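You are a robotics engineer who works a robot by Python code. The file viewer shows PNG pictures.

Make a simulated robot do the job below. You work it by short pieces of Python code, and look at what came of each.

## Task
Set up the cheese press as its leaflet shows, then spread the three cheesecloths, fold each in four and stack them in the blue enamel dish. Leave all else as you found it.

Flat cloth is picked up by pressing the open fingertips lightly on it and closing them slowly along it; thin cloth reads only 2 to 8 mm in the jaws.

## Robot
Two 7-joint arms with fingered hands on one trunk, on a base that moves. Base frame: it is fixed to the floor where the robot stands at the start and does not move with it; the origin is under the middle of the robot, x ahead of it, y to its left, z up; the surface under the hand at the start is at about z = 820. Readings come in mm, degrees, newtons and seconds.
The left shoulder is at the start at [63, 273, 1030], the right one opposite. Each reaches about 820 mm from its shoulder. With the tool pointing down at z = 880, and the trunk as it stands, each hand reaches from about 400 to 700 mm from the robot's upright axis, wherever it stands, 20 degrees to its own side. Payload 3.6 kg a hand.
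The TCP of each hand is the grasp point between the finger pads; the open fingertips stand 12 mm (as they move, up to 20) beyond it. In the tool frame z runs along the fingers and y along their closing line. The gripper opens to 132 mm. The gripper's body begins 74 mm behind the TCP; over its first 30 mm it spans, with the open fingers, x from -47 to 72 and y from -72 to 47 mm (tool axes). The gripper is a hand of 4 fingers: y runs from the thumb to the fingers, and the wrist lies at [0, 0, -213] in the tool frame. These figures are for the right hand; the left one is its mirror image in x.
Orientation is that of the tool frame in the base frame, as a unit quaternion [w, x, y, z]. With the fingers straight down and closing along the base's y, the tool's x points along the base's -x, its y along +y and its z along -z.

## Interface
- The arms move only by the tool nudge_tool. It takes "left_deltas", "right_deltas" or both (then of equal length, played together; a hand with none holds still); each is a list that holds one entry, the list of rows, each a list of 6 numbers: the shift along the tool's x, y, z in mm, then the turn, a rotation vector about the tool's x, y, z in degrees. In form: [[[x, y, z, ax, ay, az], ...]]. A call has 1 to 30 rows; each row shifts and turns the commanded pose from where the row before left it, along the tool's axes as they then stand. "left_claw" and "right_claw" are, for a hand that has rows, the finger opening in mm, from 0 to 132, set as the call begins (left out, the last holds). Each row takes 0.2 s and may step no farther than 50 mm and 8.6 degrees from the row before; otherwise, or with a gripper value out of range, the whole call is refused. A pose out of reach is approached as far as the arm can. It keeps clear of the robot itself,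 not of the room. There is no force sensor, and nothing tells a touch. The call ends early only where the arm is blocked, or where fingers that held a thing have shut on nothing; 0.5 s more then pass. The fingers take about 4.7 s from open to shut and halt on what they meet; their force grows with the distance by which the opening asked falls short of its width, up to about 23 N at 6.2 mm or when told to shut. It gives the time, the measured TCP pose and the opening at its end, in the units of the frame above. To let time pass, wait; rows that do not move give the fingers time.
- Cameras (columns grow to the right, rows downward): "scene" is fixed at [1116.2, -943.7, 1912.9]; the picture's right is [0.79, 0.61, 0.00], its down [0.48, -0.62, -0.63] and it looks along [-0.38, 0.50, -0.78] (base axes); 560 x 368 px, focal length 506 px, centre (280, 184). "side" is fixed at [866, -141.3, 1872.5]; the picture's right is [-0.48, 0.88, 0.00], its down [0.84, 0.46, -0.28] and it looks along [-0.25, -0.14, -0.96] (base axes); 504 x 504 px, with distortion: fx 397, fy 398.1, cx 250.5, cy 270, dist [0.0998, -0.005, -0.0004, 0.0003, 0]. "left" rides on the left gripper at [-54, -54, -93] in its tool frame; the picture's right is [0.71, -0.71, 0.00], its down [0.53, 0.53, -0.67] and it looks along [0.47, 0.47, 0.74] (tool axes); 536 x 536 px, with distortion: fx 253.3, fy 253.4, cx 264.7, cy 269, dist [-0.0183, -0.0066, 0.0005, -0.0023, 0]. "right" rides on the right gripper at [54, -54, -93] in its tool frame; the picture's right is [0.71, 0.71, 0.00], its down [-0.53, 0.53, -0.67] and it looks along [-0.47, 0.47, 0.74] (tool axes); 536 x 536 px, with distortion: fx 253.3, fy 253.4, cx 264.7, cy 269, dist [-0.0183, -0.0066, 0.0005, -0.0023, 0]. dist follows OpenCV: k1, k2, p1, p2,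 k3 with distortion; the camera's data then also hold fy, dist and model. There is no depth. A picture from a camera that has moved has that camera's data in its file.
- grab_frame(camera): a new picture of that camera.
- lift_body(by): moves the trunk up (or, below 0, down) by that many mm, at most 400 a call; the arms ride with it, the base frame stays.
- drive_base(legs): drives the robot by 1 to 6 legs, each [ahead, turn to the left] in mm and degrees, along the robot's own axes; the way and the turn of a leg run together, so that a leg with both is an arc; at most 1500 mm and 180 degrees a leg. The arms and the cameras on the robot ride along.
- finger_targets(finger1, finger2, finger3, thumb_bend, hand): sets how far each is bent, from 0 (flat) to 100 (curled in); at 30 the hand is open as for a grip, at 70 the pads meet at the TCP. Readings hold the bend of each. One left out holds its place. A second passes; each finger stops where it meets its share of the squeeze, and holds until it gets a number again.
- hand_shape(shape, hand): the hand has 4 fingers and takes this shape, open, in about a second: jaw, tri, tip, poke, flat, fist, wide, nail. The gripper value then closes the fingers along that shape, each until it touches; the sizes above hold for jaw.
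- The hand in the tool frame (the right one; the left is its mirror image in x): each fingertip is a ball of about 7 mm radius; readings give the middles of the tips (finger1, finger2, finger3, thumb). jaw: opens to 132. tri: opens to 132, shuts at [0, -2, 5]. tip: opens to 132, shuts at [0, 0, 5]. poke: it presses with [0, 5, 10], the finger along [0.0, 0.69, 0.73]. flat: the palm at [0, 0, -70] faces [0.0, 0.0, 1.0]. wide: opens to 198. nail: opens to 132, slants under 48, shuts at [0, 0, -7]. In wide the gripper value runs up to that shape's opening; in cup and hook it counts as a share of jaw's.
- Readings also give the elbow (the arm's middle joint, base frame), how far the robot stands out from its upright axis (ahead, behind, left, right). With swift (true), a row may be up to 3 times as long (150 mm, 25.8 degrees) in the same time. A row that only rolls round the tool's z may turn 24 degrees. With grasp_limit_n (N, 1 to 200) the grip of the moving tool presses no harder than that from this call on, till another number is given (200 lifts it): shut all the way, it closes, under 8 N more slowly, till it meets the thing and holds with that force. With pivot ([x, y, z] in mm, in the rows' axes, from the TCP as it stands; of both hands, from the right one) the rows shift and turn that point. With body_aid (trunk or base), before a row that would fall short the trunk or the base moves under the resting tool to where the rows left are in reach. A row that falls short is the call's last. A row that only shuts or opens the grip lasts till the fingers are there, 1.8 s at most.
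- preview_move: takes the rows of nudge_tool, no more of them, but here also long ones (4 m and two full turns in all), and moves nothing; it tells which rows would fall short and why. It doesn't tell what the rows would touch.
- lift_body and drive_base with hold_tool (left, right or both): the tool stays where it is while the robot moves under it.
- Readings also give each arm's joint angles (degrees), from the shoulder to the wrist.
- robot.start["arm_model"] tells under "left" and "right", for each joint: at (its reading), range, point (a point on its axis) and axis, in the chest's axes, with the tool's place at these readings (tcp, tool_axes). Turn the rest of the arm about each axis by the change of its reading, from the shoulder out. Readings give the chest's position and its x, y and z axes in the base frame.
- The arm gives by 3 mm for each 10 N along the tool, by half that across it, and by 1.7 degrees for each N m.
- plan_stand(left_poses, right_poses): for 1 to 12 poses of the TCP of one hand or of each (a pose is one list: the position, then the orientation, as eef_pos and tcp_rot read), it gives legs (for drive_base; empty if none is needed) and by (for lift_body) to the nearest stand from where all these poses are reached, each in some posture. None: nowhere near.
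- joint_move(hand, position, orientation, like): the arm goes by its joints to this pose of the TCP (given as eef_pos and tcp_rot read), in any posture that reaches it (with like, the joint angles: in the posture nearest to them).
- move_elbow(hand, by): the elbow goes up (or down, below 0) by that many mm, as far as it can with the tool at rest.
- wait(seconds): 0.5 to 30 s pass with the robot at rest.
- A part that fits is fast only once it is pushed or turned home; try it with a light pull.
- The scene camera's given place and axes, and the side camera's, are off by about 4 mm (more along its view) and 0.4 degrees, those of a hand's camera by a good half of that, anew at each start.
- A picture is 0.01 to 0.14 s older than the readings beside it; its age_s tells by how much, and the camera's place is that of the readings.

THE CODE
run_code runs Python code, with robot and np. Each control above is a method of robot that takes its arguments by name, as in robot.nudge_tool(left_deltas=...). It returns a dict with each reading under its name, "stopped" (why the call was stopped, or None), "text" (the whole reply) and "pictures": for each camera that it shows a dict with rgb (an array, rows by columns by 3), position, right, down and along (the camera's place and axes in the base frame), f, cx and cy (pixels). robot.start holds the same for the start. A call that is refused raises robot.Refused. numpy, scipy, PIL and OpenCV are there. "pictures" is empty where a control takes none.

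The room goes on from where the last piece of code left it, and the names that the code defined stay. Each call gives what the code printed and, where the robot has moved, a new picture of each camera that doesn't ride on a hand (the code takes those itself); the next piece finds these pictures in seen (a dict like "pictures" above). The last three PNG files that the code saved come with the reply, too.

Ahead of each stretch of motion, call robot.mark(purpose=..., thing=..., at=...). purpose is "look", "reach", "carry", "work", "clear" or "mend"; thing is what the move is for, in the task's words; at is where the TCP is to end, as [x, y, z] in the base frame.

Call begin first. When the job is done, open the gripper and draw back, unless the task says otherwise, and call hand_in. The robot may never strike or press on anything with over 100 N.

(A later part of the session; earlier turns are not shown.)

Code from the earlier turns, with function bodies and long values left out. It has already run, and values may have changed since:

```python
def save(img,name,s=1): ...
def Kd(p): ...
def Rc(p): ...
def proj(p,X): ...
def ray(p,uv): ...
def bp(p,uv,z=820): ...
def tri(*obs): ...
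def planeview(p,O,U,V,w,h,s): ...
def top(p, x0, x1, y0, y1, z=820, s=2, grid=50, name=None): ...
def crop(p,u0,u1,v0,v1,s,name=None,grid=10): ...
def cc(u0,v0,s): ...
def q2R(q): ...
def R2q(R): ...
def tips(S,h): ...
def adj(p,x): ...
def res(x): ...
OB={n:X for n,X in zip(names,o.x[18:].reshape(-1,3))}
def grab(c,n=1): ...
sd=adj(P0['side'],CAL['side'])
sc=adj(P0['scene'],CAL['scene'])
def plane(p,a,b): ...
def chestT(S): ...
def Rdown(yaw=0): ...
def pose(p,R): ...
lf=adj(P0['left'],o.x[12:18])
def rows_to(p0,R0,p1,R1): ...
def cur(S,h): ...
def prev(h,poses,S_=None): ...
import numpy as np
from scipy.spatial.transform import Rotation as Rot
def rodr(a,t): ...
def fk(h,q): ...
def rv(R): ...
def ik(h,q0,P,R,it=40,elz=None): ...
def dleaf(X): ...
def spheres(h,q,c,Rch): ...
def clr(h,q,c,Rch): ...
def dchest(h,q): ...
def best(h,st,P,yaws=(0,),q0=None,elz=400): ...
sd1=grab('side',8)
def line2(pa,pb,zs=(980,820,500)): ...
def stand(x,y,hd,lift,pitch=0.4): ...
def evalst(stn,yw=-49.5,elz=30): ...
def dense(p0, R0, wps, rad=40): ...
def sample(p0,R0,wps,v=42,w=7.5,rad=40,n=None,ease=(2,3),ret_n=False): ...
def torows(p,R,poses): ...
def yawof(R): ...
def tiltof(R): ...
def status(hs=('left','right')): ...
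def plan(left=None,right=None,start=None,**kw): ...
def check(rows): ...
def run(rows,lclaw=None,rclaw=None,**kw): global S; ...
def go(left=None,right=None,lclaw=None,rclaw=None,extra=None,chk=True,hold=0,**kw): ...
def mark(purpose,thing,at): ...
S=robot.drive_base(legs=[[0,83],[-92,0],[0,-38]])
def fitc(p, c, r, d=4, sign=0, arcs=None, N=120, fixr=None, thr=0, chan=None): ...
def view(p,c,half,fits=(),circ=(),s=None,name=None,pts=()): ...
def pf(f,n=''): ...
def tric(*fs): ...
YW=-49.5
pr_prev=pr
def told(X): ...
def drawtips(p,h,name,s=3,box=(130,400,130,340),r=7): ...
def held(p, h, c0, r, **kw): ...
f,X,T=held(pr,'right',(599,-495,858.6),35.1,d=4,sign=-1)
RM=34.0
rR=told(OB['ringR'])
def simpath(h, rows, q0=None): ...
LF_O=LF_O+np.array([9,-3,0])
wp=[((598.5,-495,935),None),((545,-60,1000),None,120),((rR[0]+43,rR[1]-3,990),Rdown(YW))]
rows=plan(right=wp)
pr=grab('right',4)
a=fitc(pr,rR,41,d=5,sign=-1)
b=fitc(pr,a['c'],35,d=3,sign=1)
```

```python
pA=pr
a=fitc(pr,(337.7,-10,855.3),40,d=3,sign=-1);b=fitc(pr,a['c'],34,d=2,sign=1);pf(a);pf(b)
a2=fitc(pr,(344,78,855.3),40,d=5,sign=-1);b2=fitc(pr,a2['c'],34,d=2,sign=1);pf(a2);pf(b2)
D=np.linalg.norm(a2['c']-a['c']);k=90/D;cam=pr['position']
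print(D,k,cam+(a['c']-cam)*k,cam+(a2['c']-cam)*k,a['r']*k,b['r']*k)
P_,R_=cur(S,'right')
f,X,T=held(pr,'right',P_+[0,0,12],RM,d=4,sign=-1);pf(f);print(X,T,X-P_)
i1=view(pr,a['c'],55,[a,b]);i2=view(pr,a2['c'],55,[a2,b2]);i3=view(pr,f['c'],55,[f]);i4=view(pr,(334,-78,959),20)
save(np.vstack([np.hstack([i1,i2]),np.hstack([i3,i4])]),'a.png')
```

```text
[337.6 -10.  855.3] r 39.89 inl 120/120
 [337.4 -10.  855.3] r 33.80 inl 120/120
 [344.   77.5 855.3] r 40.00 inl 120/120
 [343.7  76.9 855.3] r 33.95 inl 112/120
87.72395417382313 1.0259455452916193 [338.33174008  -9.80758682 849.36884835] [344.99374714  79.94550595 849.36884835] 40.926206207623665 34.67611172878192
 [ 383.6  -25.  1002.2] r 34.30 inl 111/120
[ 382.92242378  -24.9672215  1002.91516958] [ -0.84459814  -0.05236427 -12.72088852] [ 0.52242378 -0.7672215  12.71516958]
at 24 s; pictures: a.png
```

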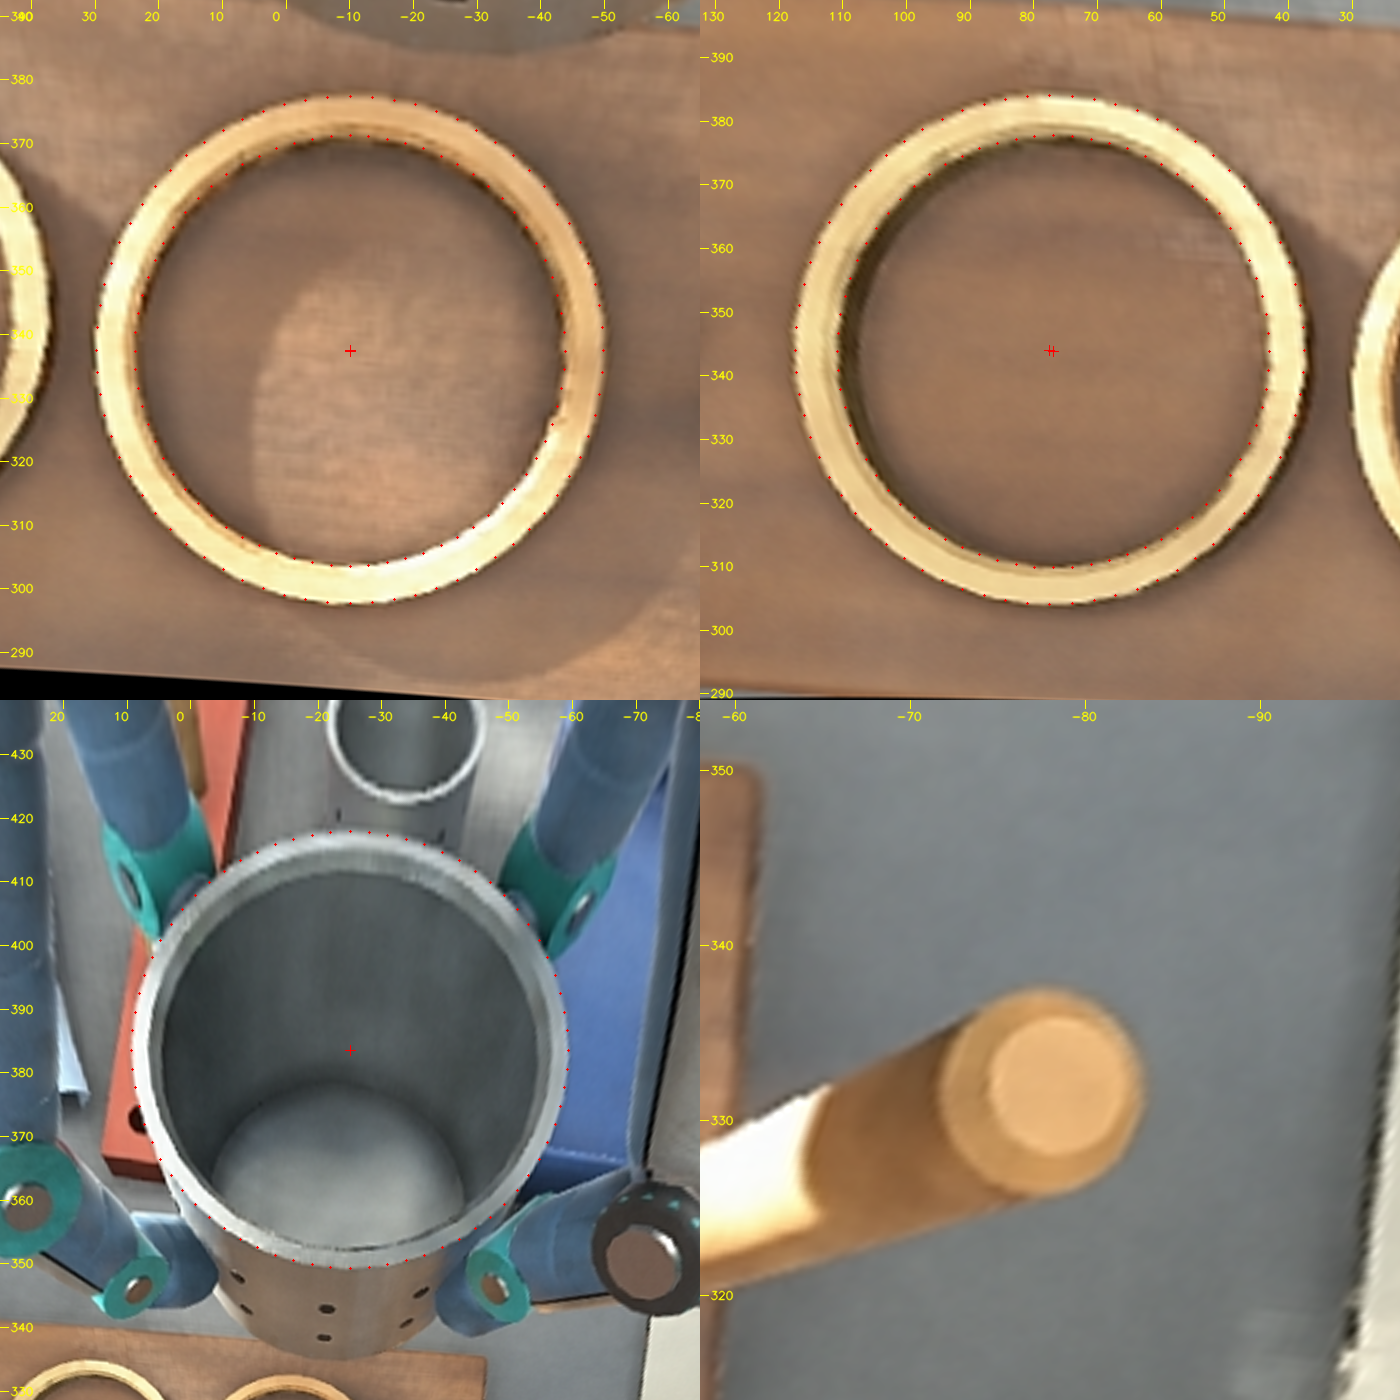

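```python
RR=np.array([338.3,-9.8,849.4]);RL=np.array([345.0,79.9,849.4])
off=np.array([0.5,-0.8,0])
go(right=[((RR[0]-off[0],RR[1]-off[1],975),Rdown(YW),20),((RR[0]-off[0],RR[1]-off[1],895),None)],v=30)
pr=grab('right',4);save(pr['rgb'],'r.png',2)
P_,R_=cur(S,'right')
f,X,T=held(pr,'right',P_+[0,0,12],RM,d=3,sign=-1);pf(f);print(X,T,X-P_)
a=fitc(pr,RR,41,d=4,sign=-1,arcs=[(140,215)],fixr=41,N=240);pf(a)
a2=fitc(pr,RL,41,d=4,sign=-1,fixr=41);pf(a2)
save(np.hstack([view(pr,RR,60,[a],circ=[((X[0],X[1],X[2]-45),34)]),view(pr,RL,60,[a2])]),'a.png')
```

```text
right [338.3  -8.7 895. ] yaw -49.5 tilt [ 0.1 -0.3] open 64.3 q [ 66  50 -90 126  65 -75  99] elb [ 529 -206 1198] leafclr 70
t 26.2 base [0.5, -106.1, 46.1] chest [3.0, -104.3, 1252.4] stopped None
 [339.   -9.9 907. ] r 34.37 inl 116/120
[338.21857599  -9.83996024 907.86466845] [ -0.88281144  -0.82681613 -12.85857118] [-0.08142401 -1.13996024 12.86466845]
 [336.8  -9.8 849.4] r 41.00 inl 50/50
 [343.5  80.  849.4] r 41.00 inl 91/120
at 26 s; pictures: scene, side, r.png, a.png
```

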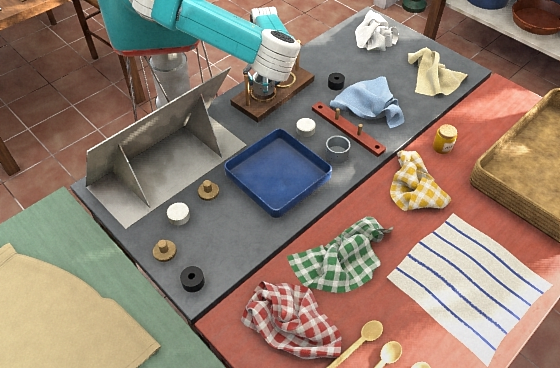

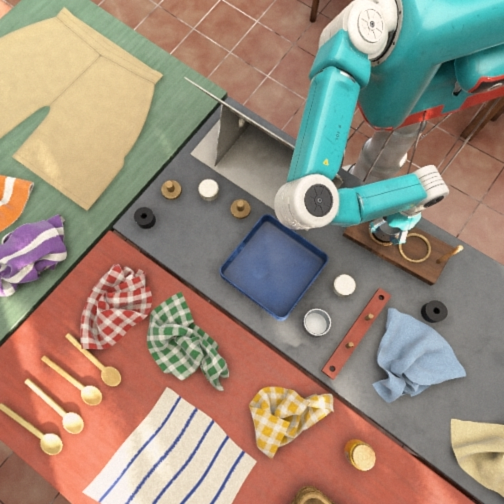

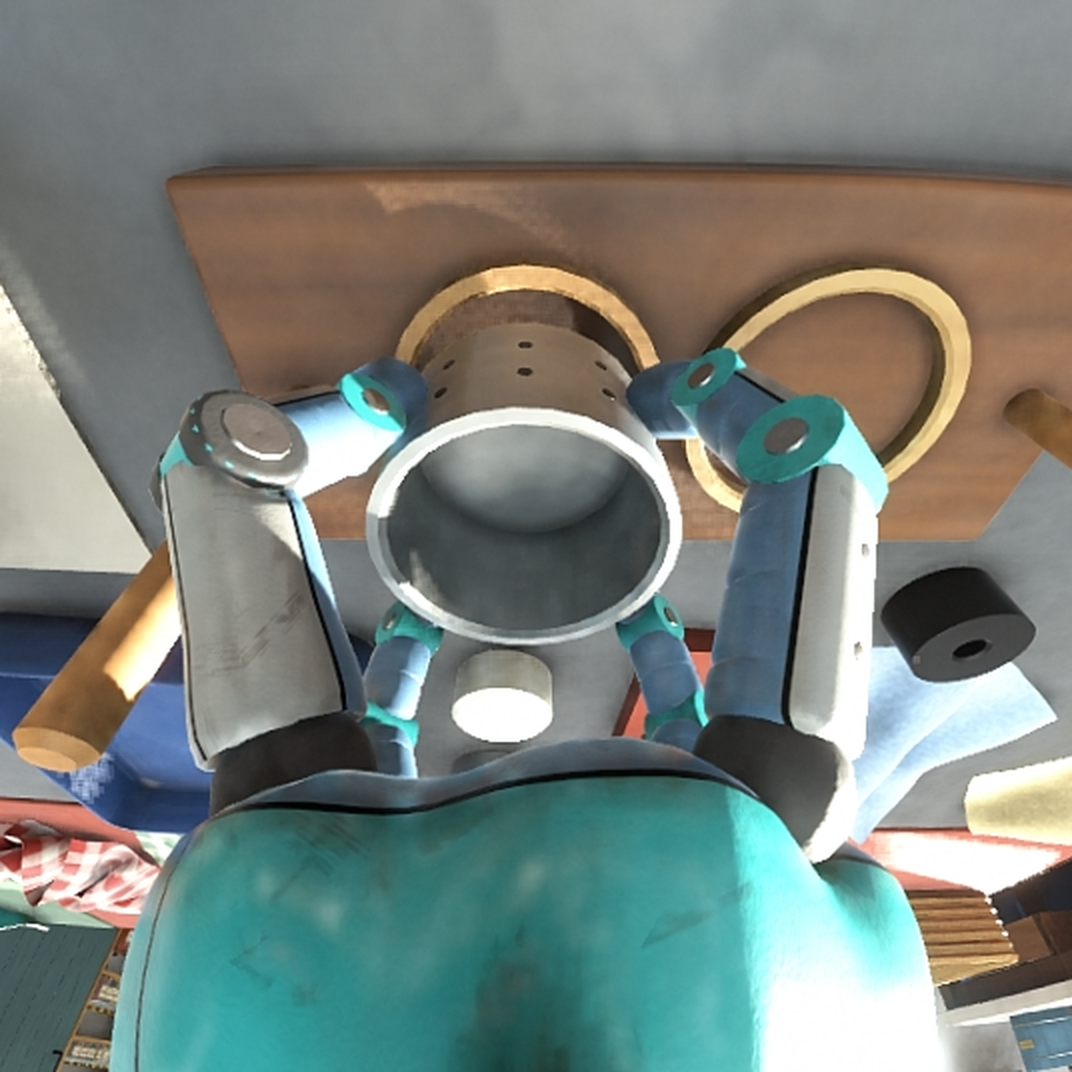

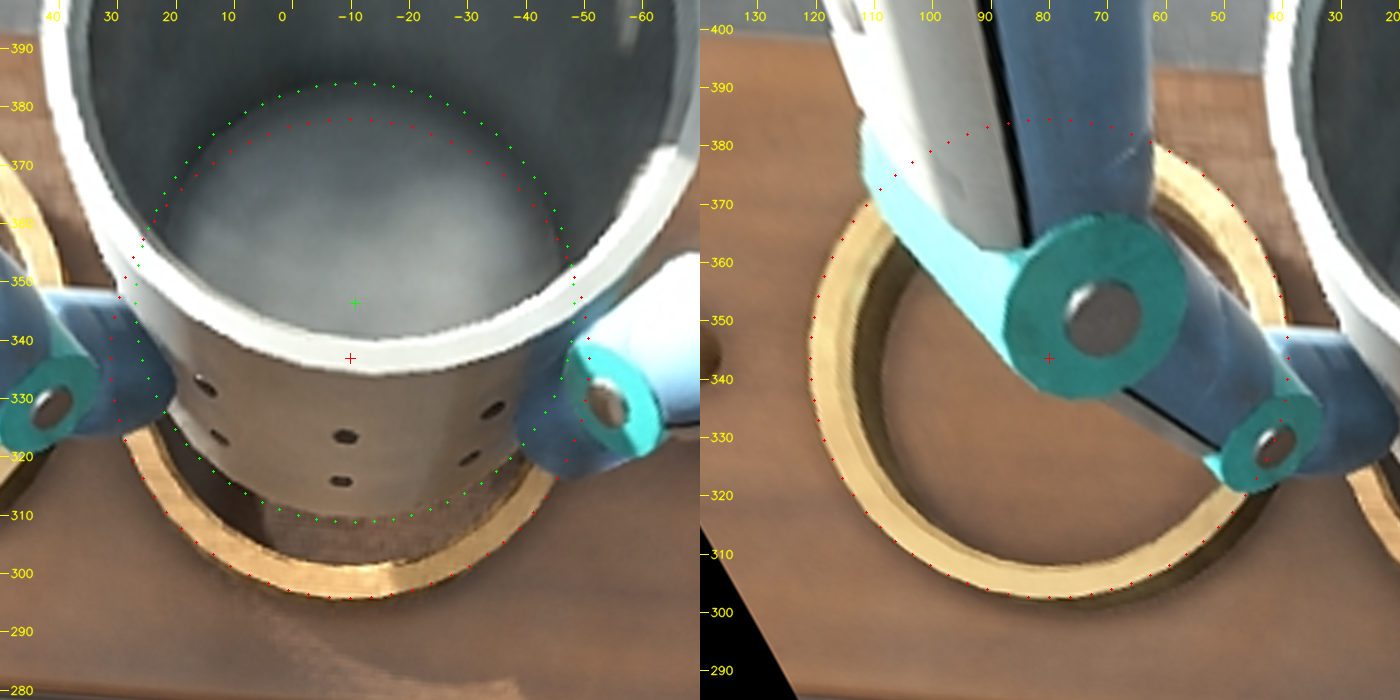

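```python
def rel(h,*ds):
    p,R=cur(S,h);return [(p+np.array(d,float),None,3) for d in ds]
go(right=rel('right',(-1.6,0,-6),(-1.6,0,-20)),v=6,chk=False)
pr=grab('right',4);save(pr['rgb'],'r.png',2)
P_,R_=cur(S,'right')
f,X,T=held(pr,'right',P_+[0,0,12],RM,d=3,sign=-1);pf(f);print(X,T,X-P_)
a=fitc(pr,RR,41,d=4,sign=-1,arcs=[(140,215)],fixr=41,N=240);pf(a)
view(pr,RR,60,[a],circ=[((X[0],X[1],X[2]-45),34)],name='a.png');
```

```text
right [337.1  -9.2 874.7] yaw -49.5 tilt [ 0.1 -0.3] open 64.3 q [ 64  48 -91 124  62 -74  99] elb [ 526 -205 1185] leafclr 60
t 27.9 base [0.5, -106.1, 46.1] chest [3.0, -104.3, 1252.4] stopped None
 [338.2 -10.4 886.7] r 34.44 inl 115/120
[337.21433488 -10.25958419 887.73045777] [ -0.94955995  -0.6260355  -13.02440157] [ 0.11433488 -1.05958419 13.03045777]
 [336.6 -10.1 849.4] r 41.00 inl 50/50
at 28 s; pictures: scene, side, r.png, a.png
```

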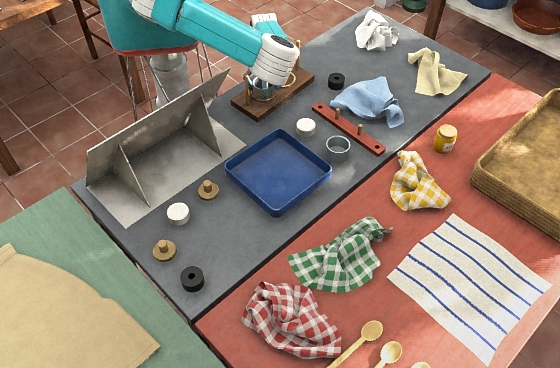

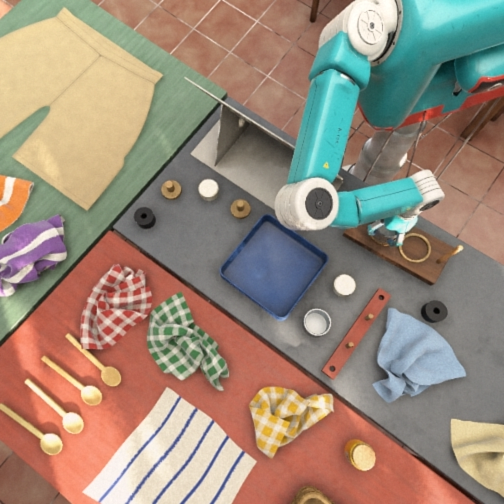

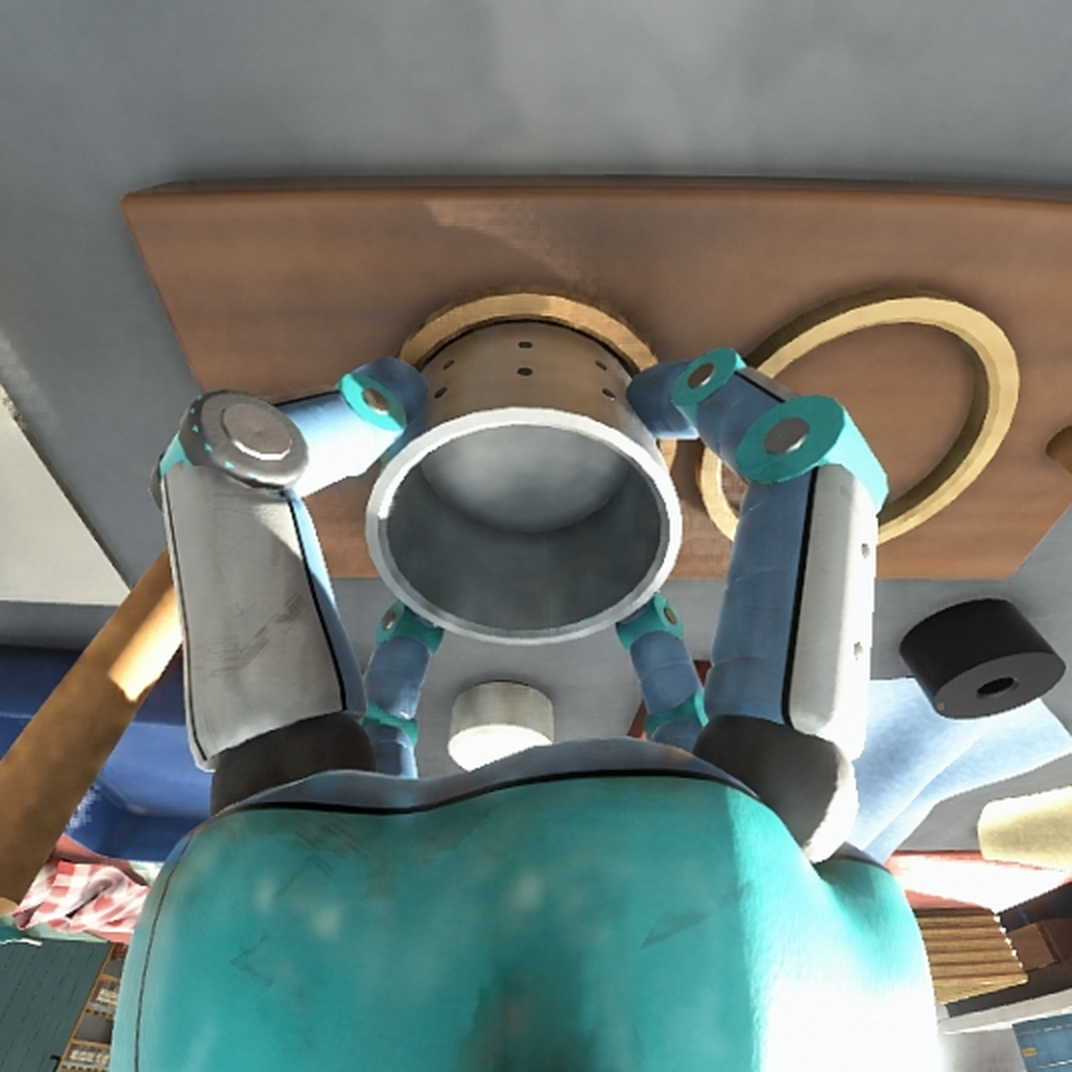

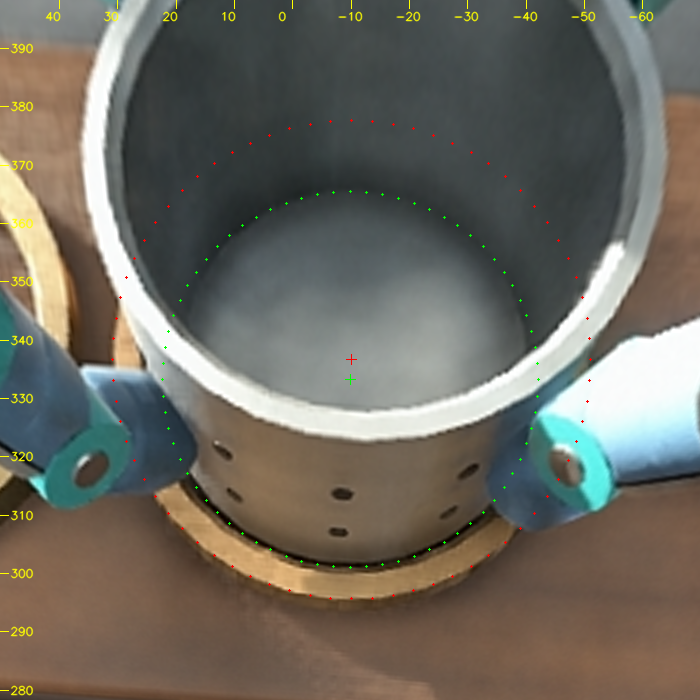

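```python
go(right=rel('right',(-0.3,0,-2)),n=1,chk=False)
mark('clear','mould',(337,-9,985))
go(right=rel('right',(0,0,0)),n=1,hold=2,rclaw=90,chk=False)
pr=grab('right',4)
P_,R_=cur(S,'right')
f,X,T=held(pr,'right',P_+[0,0,13],RM,d=3,sign=-1);pf(f);print('rim',X)
rimR=X
mA=np.array([651,-62,862.])
mark('reach','mould',(mA[0],mA[1],925))
go(right=[((P_[0],P_[1],1005),None,25),((mA[0]-20,mA[1],1000),Rdown(YW),60),((mA[0],mA[1],925),None)])
pr=grab('right',4);save(pr['rgb'],'r.png',2)
f,X,T=held(pr,'right',mA,RM,d=7,sign=-1);pf(f);print('mouldA',X)
view(pr,f['c'],55,[f],name='a.png');
```

```text
right [336.7  -9.2 873.2] yaw -49.5 tilt [ 0.1 -0.3] open 64.3 q [ 64  48 -91 124  62 -74  99] elb [ 526 -205 1184] leafclr 59
t 28.6 base [0.5, -106.1, 46.1] chest [2.9, -104.4, 1252.5] stopped None
right [336.6  -9.1 873.1] yaw -49.5 tilt [ 0.1 -0.3] open 89.0 q [ 64  48 -91 124  62 -74  99] elb [ 526 -205 1184] leafclr 59
t 30.3 base [0.5, -106.1, 46.1] chest [3.0, -104.3, 1252.4] stopped None
 [336.5 -10.8 886.1] r 34.02 inl 116/120
rim [336.46315248 -10.80025316 886.14711712]
right [650.8 -61.2 924.2] yaw -49.5 tilt [-0.1 -0.2] open 89.0 q [ 64  70 -81  84  92 -68  32] elb [ 541 -306 1248] leafclr 115
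t 33.7 base [0.5, -106.1, 46.1] chest [3.0, -104.3, 1252.3] stopped None
 [652.3 -66.  862. ] r 33.79 inl 120/120
mouldA [652.79136876 -66.0210917  861.04640646]
at 34 s; pictures: scene, side, r.png, a.png
```

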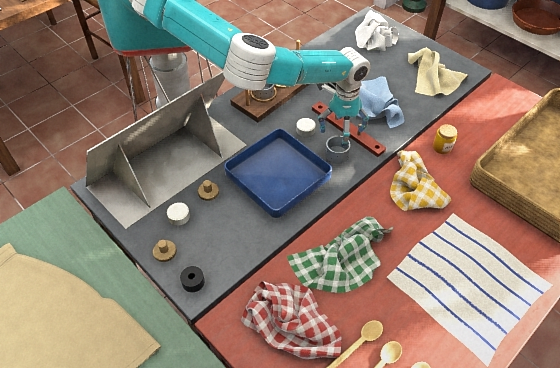

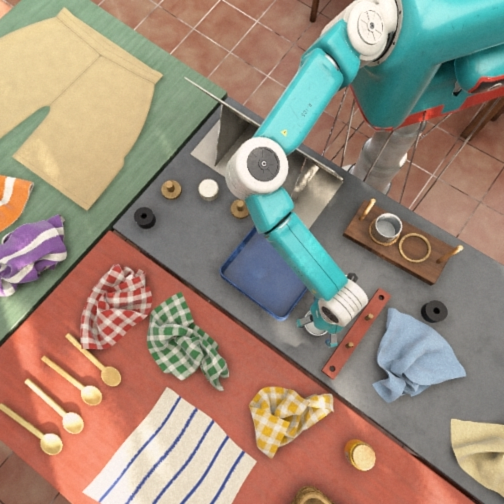

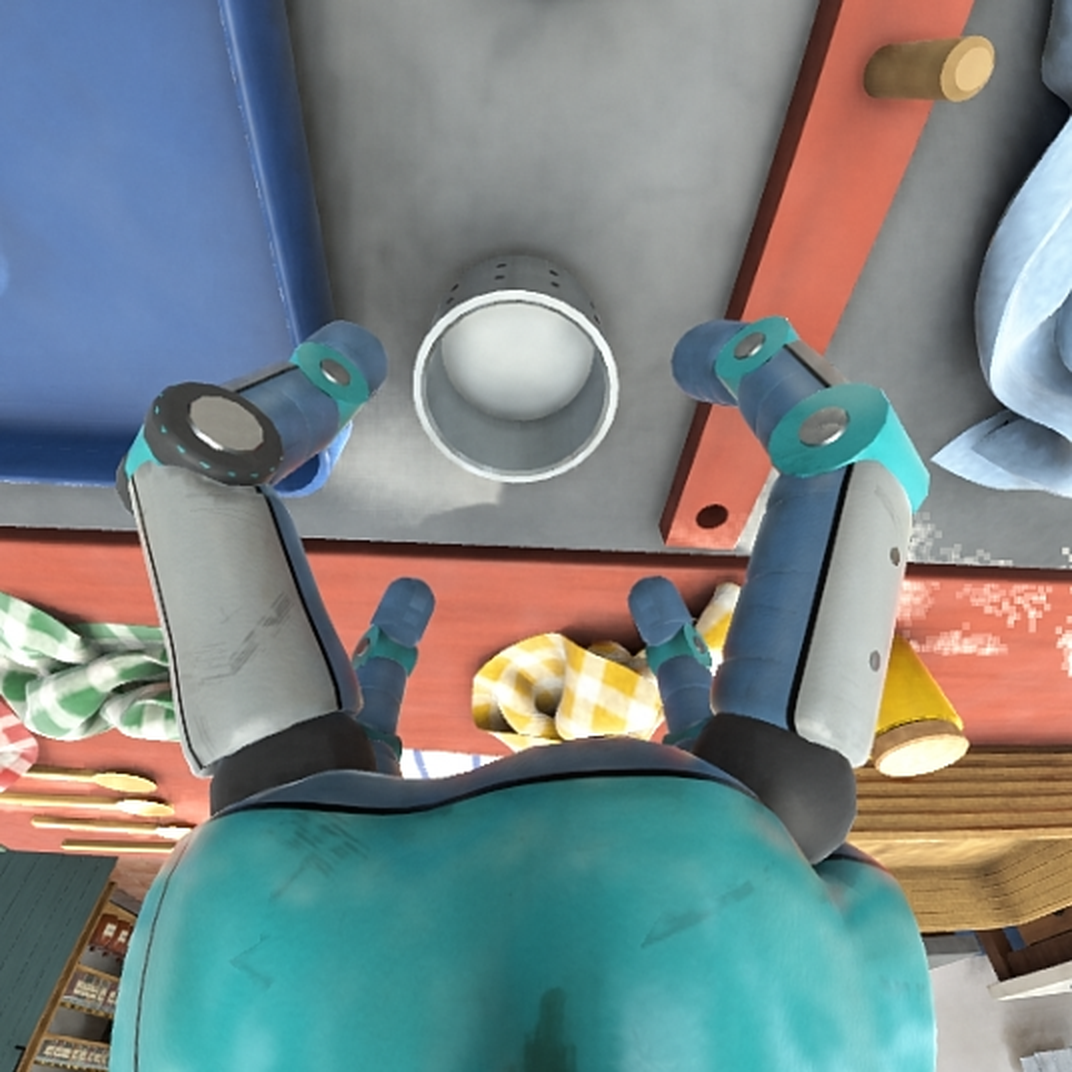

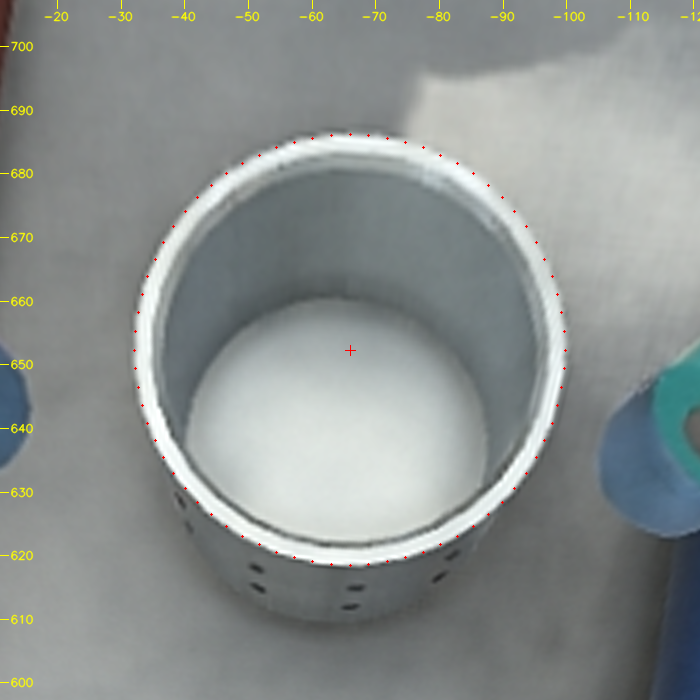

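```python
g=np.array([652.5,-65.3,848.5])
mark('reach','mould',g)
go(right=[((g[0],g[1],890),Rdown(YW),10),(g,None)],v=30)
go(right=rel('right',(0,0,0)),n=1,hold=2,rclaw=0,extra=dict(grasp_limit_n=10),chk=False)
print(S['right_fingertips'])
pr=grab('right',4);P_,R_=cur(S,'right')
f,X,T=held(pr,'right',P_+[0,0,13],RM,d=4,sign=-1);pf(f);print(X,T,X-P_)
assert 60<S['right_opening']<72 and np.abs(T[:2]).max()<4
RL=np.array([343.5,80.0,849.0])
t=RL[:2]-(X-P_)[:2]
mark('carry','mould',(t[0],t[1],874))
go(right=[((P_[0],P_[1],960),None,40),((t[0],t[1],1010),Rdown(YW),25),((t[0],t[1],897),None)])
pr=grab('right',4);save(pr['rgb'],'r.png',2)
P_,R_=cur(S,'right')
f,X,T=held(pr,'right',P_+[0,0,12],RM,d=3,sign=-1);pf(f);print(X,T,X-P_)
a=fitc(pr,RL,41,d=5,sign=-1,arcs=[(140,215)],fixr=41,N=240);pf(a)
view(pr,RL,60,[a],circ=[((X[0],X[1],X[2]-45),34)],name='a.png');
```

```text
right [652.5 -64.9 848.4] yaw -49.5 tilt [0.3 0. ] open 89.0 q [ 58  64 -84  76  89 -60  29] elb [ 538 -290 1208] leafclr 91
t 35.1 base [0.5, -106.1, 46.1] chest [3.1, -104.3, 1252.5] stopped None
right [652.6 -64.7 848.7] yaw -49.5 tilt [0.3 0. ] open 62.2 q [ 58  64 -84  76  89 -60  29] elb [ 538 -289 1208] leafclr 91
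t 37.1 base [0.5, -106.1, 46.1] chest [3.1, -104.3, 1252.5] stopped None
[[37.8, -0.2, 4.8], [0.3, 36.0, 5.4], [-37.0, 0.0, 4.7], [-0.1, -39.4, 5.2]]
 [654.4 -64.6 861.7] r 33.65 inl 112/120
[655.20546219 -64.67686949 860.86821381] [ -1.707031     2.03993591 -12.15644283] [ 2.60546219  0.02313051 12.16821381]
right [340.5  78.3 898.7] yaw -49.0 tilt [-0.   0.3] open 62.6 q [ 73  39 -89 110  73 -73  93] elb [ 509 -140 1205] leafclr 86
t 40.8 base [0.5, -106.1, 46.1] chest [3.2, -104.2, 1251.7] stopped None
 [342.9  78.4 910.7] r 34.04 inl 116/120
[342.78299866  78.37621393 910.80232215] [ -1.39722735   1.80775557 -12.10222576] [ 2.28299866  0.07621393 12.10232215]
 [343.3  79.7 849. ] r 41.00 inl 50/50
at 41 s; pictures: scene, side, r.png, a.png
```

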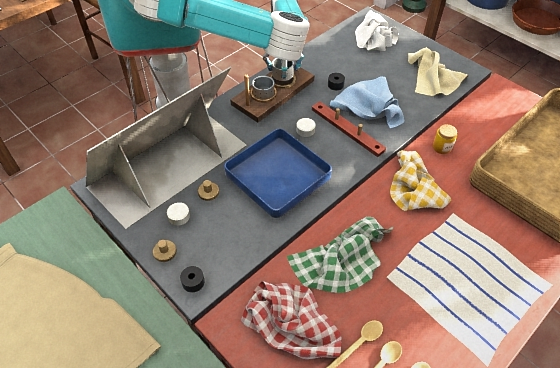

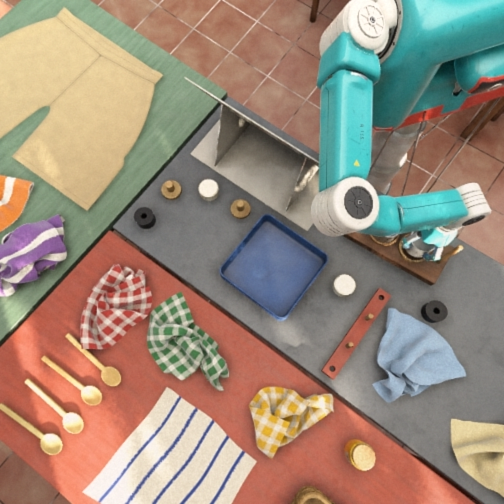

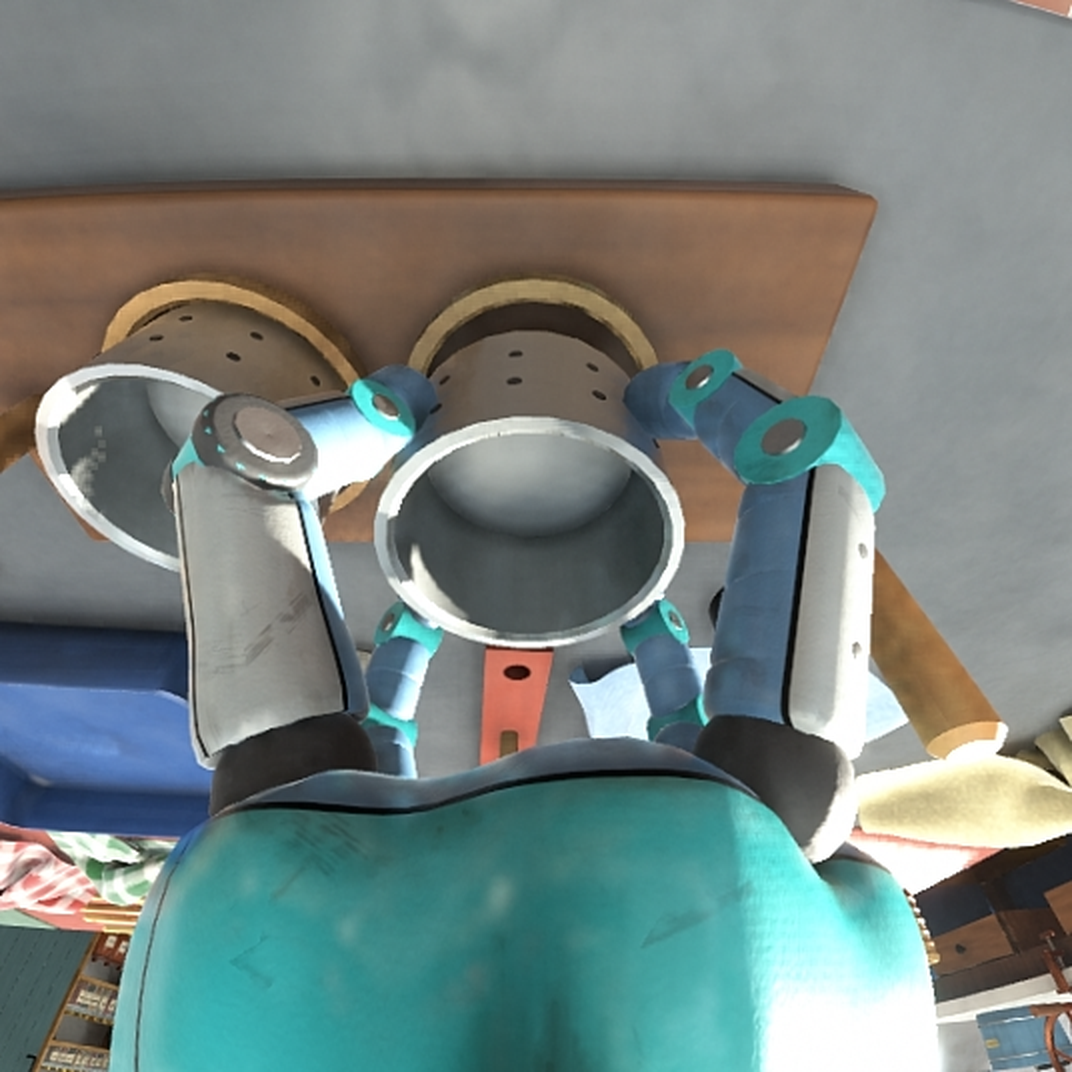

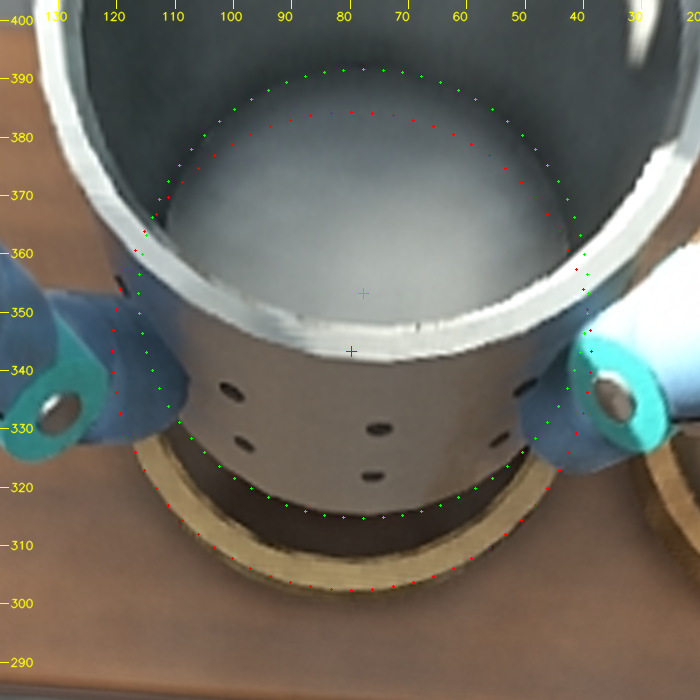

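```python
go(right=rel('right',(0.3,1.3,-8),(0.3,1.3,-25.3)),v=6,chk=False)
pr=grab('right',4);P_,R_=cur(S,'right')
f,X,T=held(pr,'right',P_+[0,0,12],RM,d=3,sign=-1);pf(f);print(X,T)
i1=view(pr,RL,60,circ=[((X[0],X[1],X[2]-45),34)])
assert X[2]<888
mark('clear','mould',(P_[0],P_[1],1000))
go(right=rel('right',(0,0,0)),n=1,hold=2,rclaw=82,chk=False)
pr=grab('right',4)
f,X,T=held(pr,'right',P_+[0,0,13],RM,d=3,sign=-1);pf(f);print('rim',X);rimL=X
i2=view(pr,RL,60,[f]);save(np.hstack([i1,i2]),'b.png')
cA=np.array([524,-42,845.])
mark('reach','curd',(cA[0],cA[1],905))
go(right=[((P_[0],P_[1],1005),None,25),((cA[0]-10,cA[1],995),Rdown(YW),50),((cA[0],cA[1],905),None)])
pr=grab('right',4);save(pr['rgb'],'r.png',2)
f=fitc(pr,cA,27,d=6,sign=-1);pf(f)
view(pr,f['c'],55,[f],name='a.png');
```

```text
right [340.6  80.1 874. ] yaw -49.0 tilt [-0.1  0.4] open 62.6 q [ 70  37 -90 106  71 -71  92] elb [ 504 -138 1189] leafclr 76
t 42.7 base [0.5, -106.1, 46.1] chest [3.2, -104.3, 1251.7] stopped None
 [343.4  80.1 886. ] r 34.16 inl 118/120
[343.08413279  80.12169934 886.3816166 ] [ -1.53648513   1.93692272 -12.38399613]
right [340.5  79.9 873.7] yaw -49.0 tilt [-0.   0.3] open 80.5 q [ 70  37 -90 107  71 -71  92] elb [ 504 -138 1189] leafclr 76
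t 44.2 base [0.5, -106.1, 46.1] chest [3.2, -104.2, 1251.7] stopped None
 [342.2  79.9 887. ] r 33.70 inl 119/120
rim [342.87044556  79.86036497 886.29137672]
right [524.5 -43.1 903.6] yaw -49.4 tilt [-0.4 -0.2] open 80.5 q [ 64  70 -86 108  80 -65  59] elb [ 541 -303 1244] leafclr 114
t 47.1 base [0.5, -106.1, 46.1] chest [3.1, -104.3, 1252.9] stopped None
 [524.2 -42.1 845. ] r 27.63 inl 118/120
at 47 s; pictures: scene, side, b.png, r.png, a.png
```

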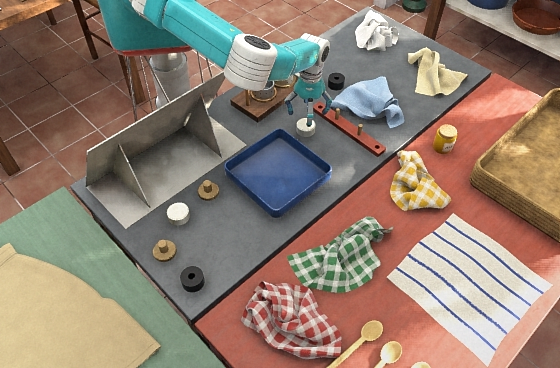

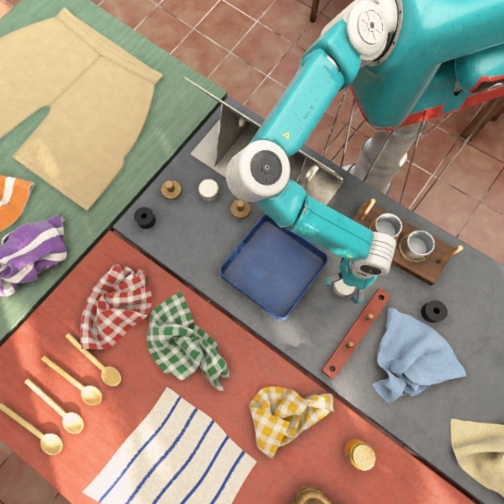

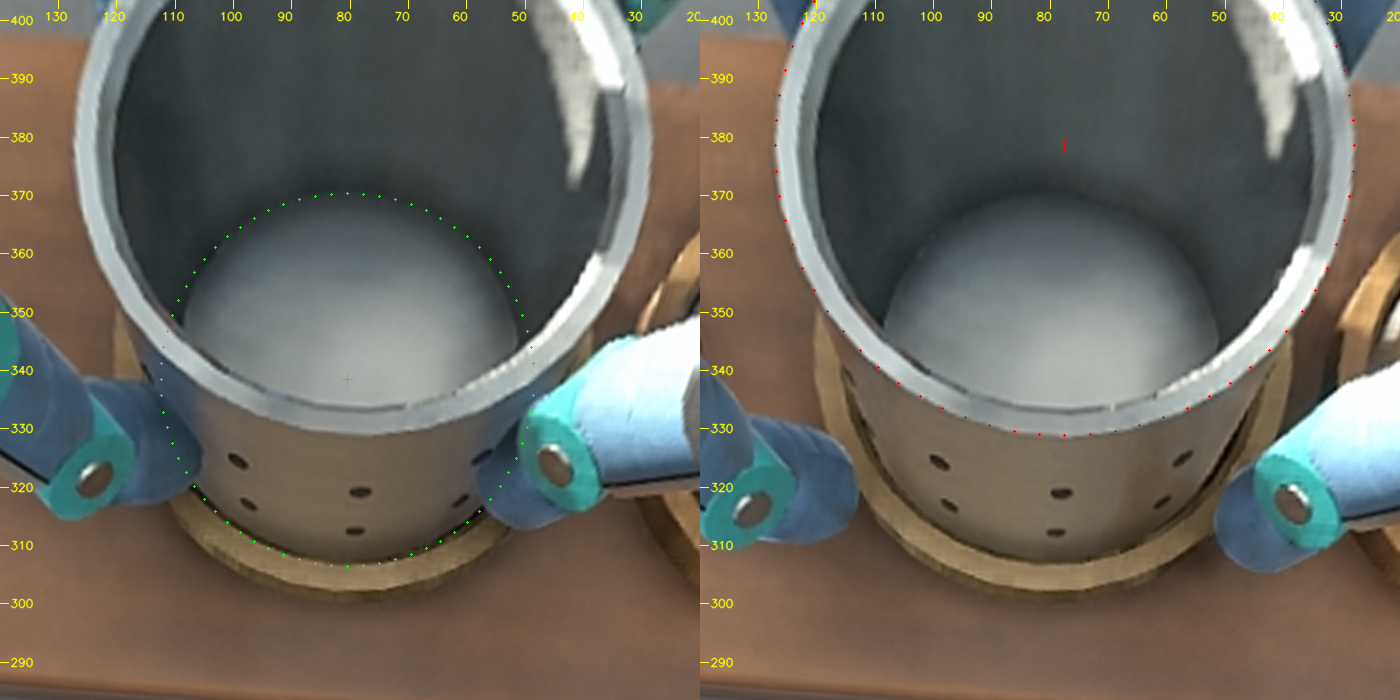

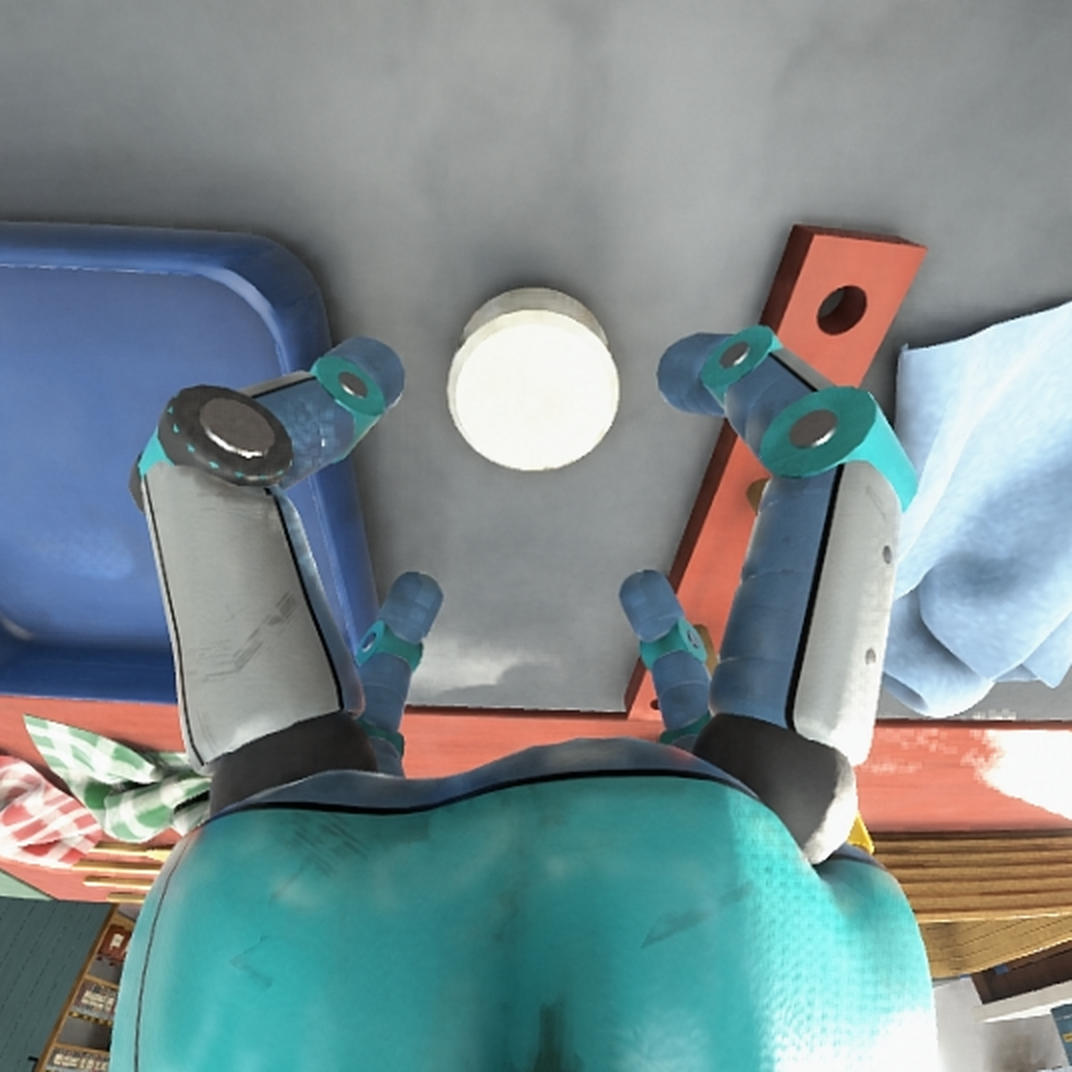

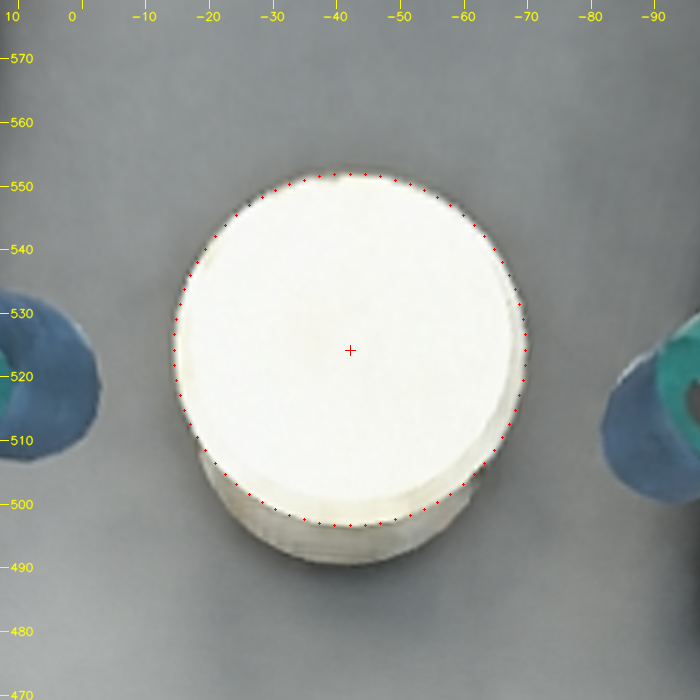

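```python
g=np.array([524.3,-41.8,842.3])
mark('reach','curd',g)
go(right=[((g[0],g[1],875),Rdown(YW),10),(g,None)],v=25)
pr=grab('right',4);f0=fitc(pr,(524.5,-42,843),28,d=4,sign=-1);pf(f0)
go(right=rel('right',(0,0,0)),n=1,hold=3,rclaw=0,extra=dict(grasp_limit_n=3),chk=False)
print(S['right_fingertips'])
pr=grab('right',4);P_,R_=cur(S,'right');save(pr['rgb'],'r.png',2)
f=fitc(pr,f0['c'],28,d=4,sign=-1);pf(f)
view(pr,f['c'],55,[f],name='a.png');
```

```text
right [523.5 -41.6 842.8] yaw -49.4 tilt [0. 0.] open 80.5 q [ 58  64 -87 101  74 -60  59] elb [ 537 -290 1207] leafclr 91
t 48.4 base [0.5, -106.1, 46.1] chest [3.2, -104.2, 1252.9] stopped None
 [524.6 -42.1 843. ] r 27.98 inl 120/120
right [523.8 -41.4 843.3] yaw -49.5 tilt [0.  0.1] open 49.6 q [ 58  64 -87 101  74 -60  59] elb [ 538 -290 1207] leafclr 91
t 50.6 base [0.5, -106.1, 46.1] chest [3.1, -104.2, 1252.9] stopped None
[[33.4, -0.3, 6.0], [0.1, 33.2, 4.3], [-32.1, -0.9, 4.7], [0.6, -30.3, 5.6]]
 [528.4 -39.8 843. ] r 27.79 inl 117/120
at 51 s; pictures: scene, side, r.png, a.png
```

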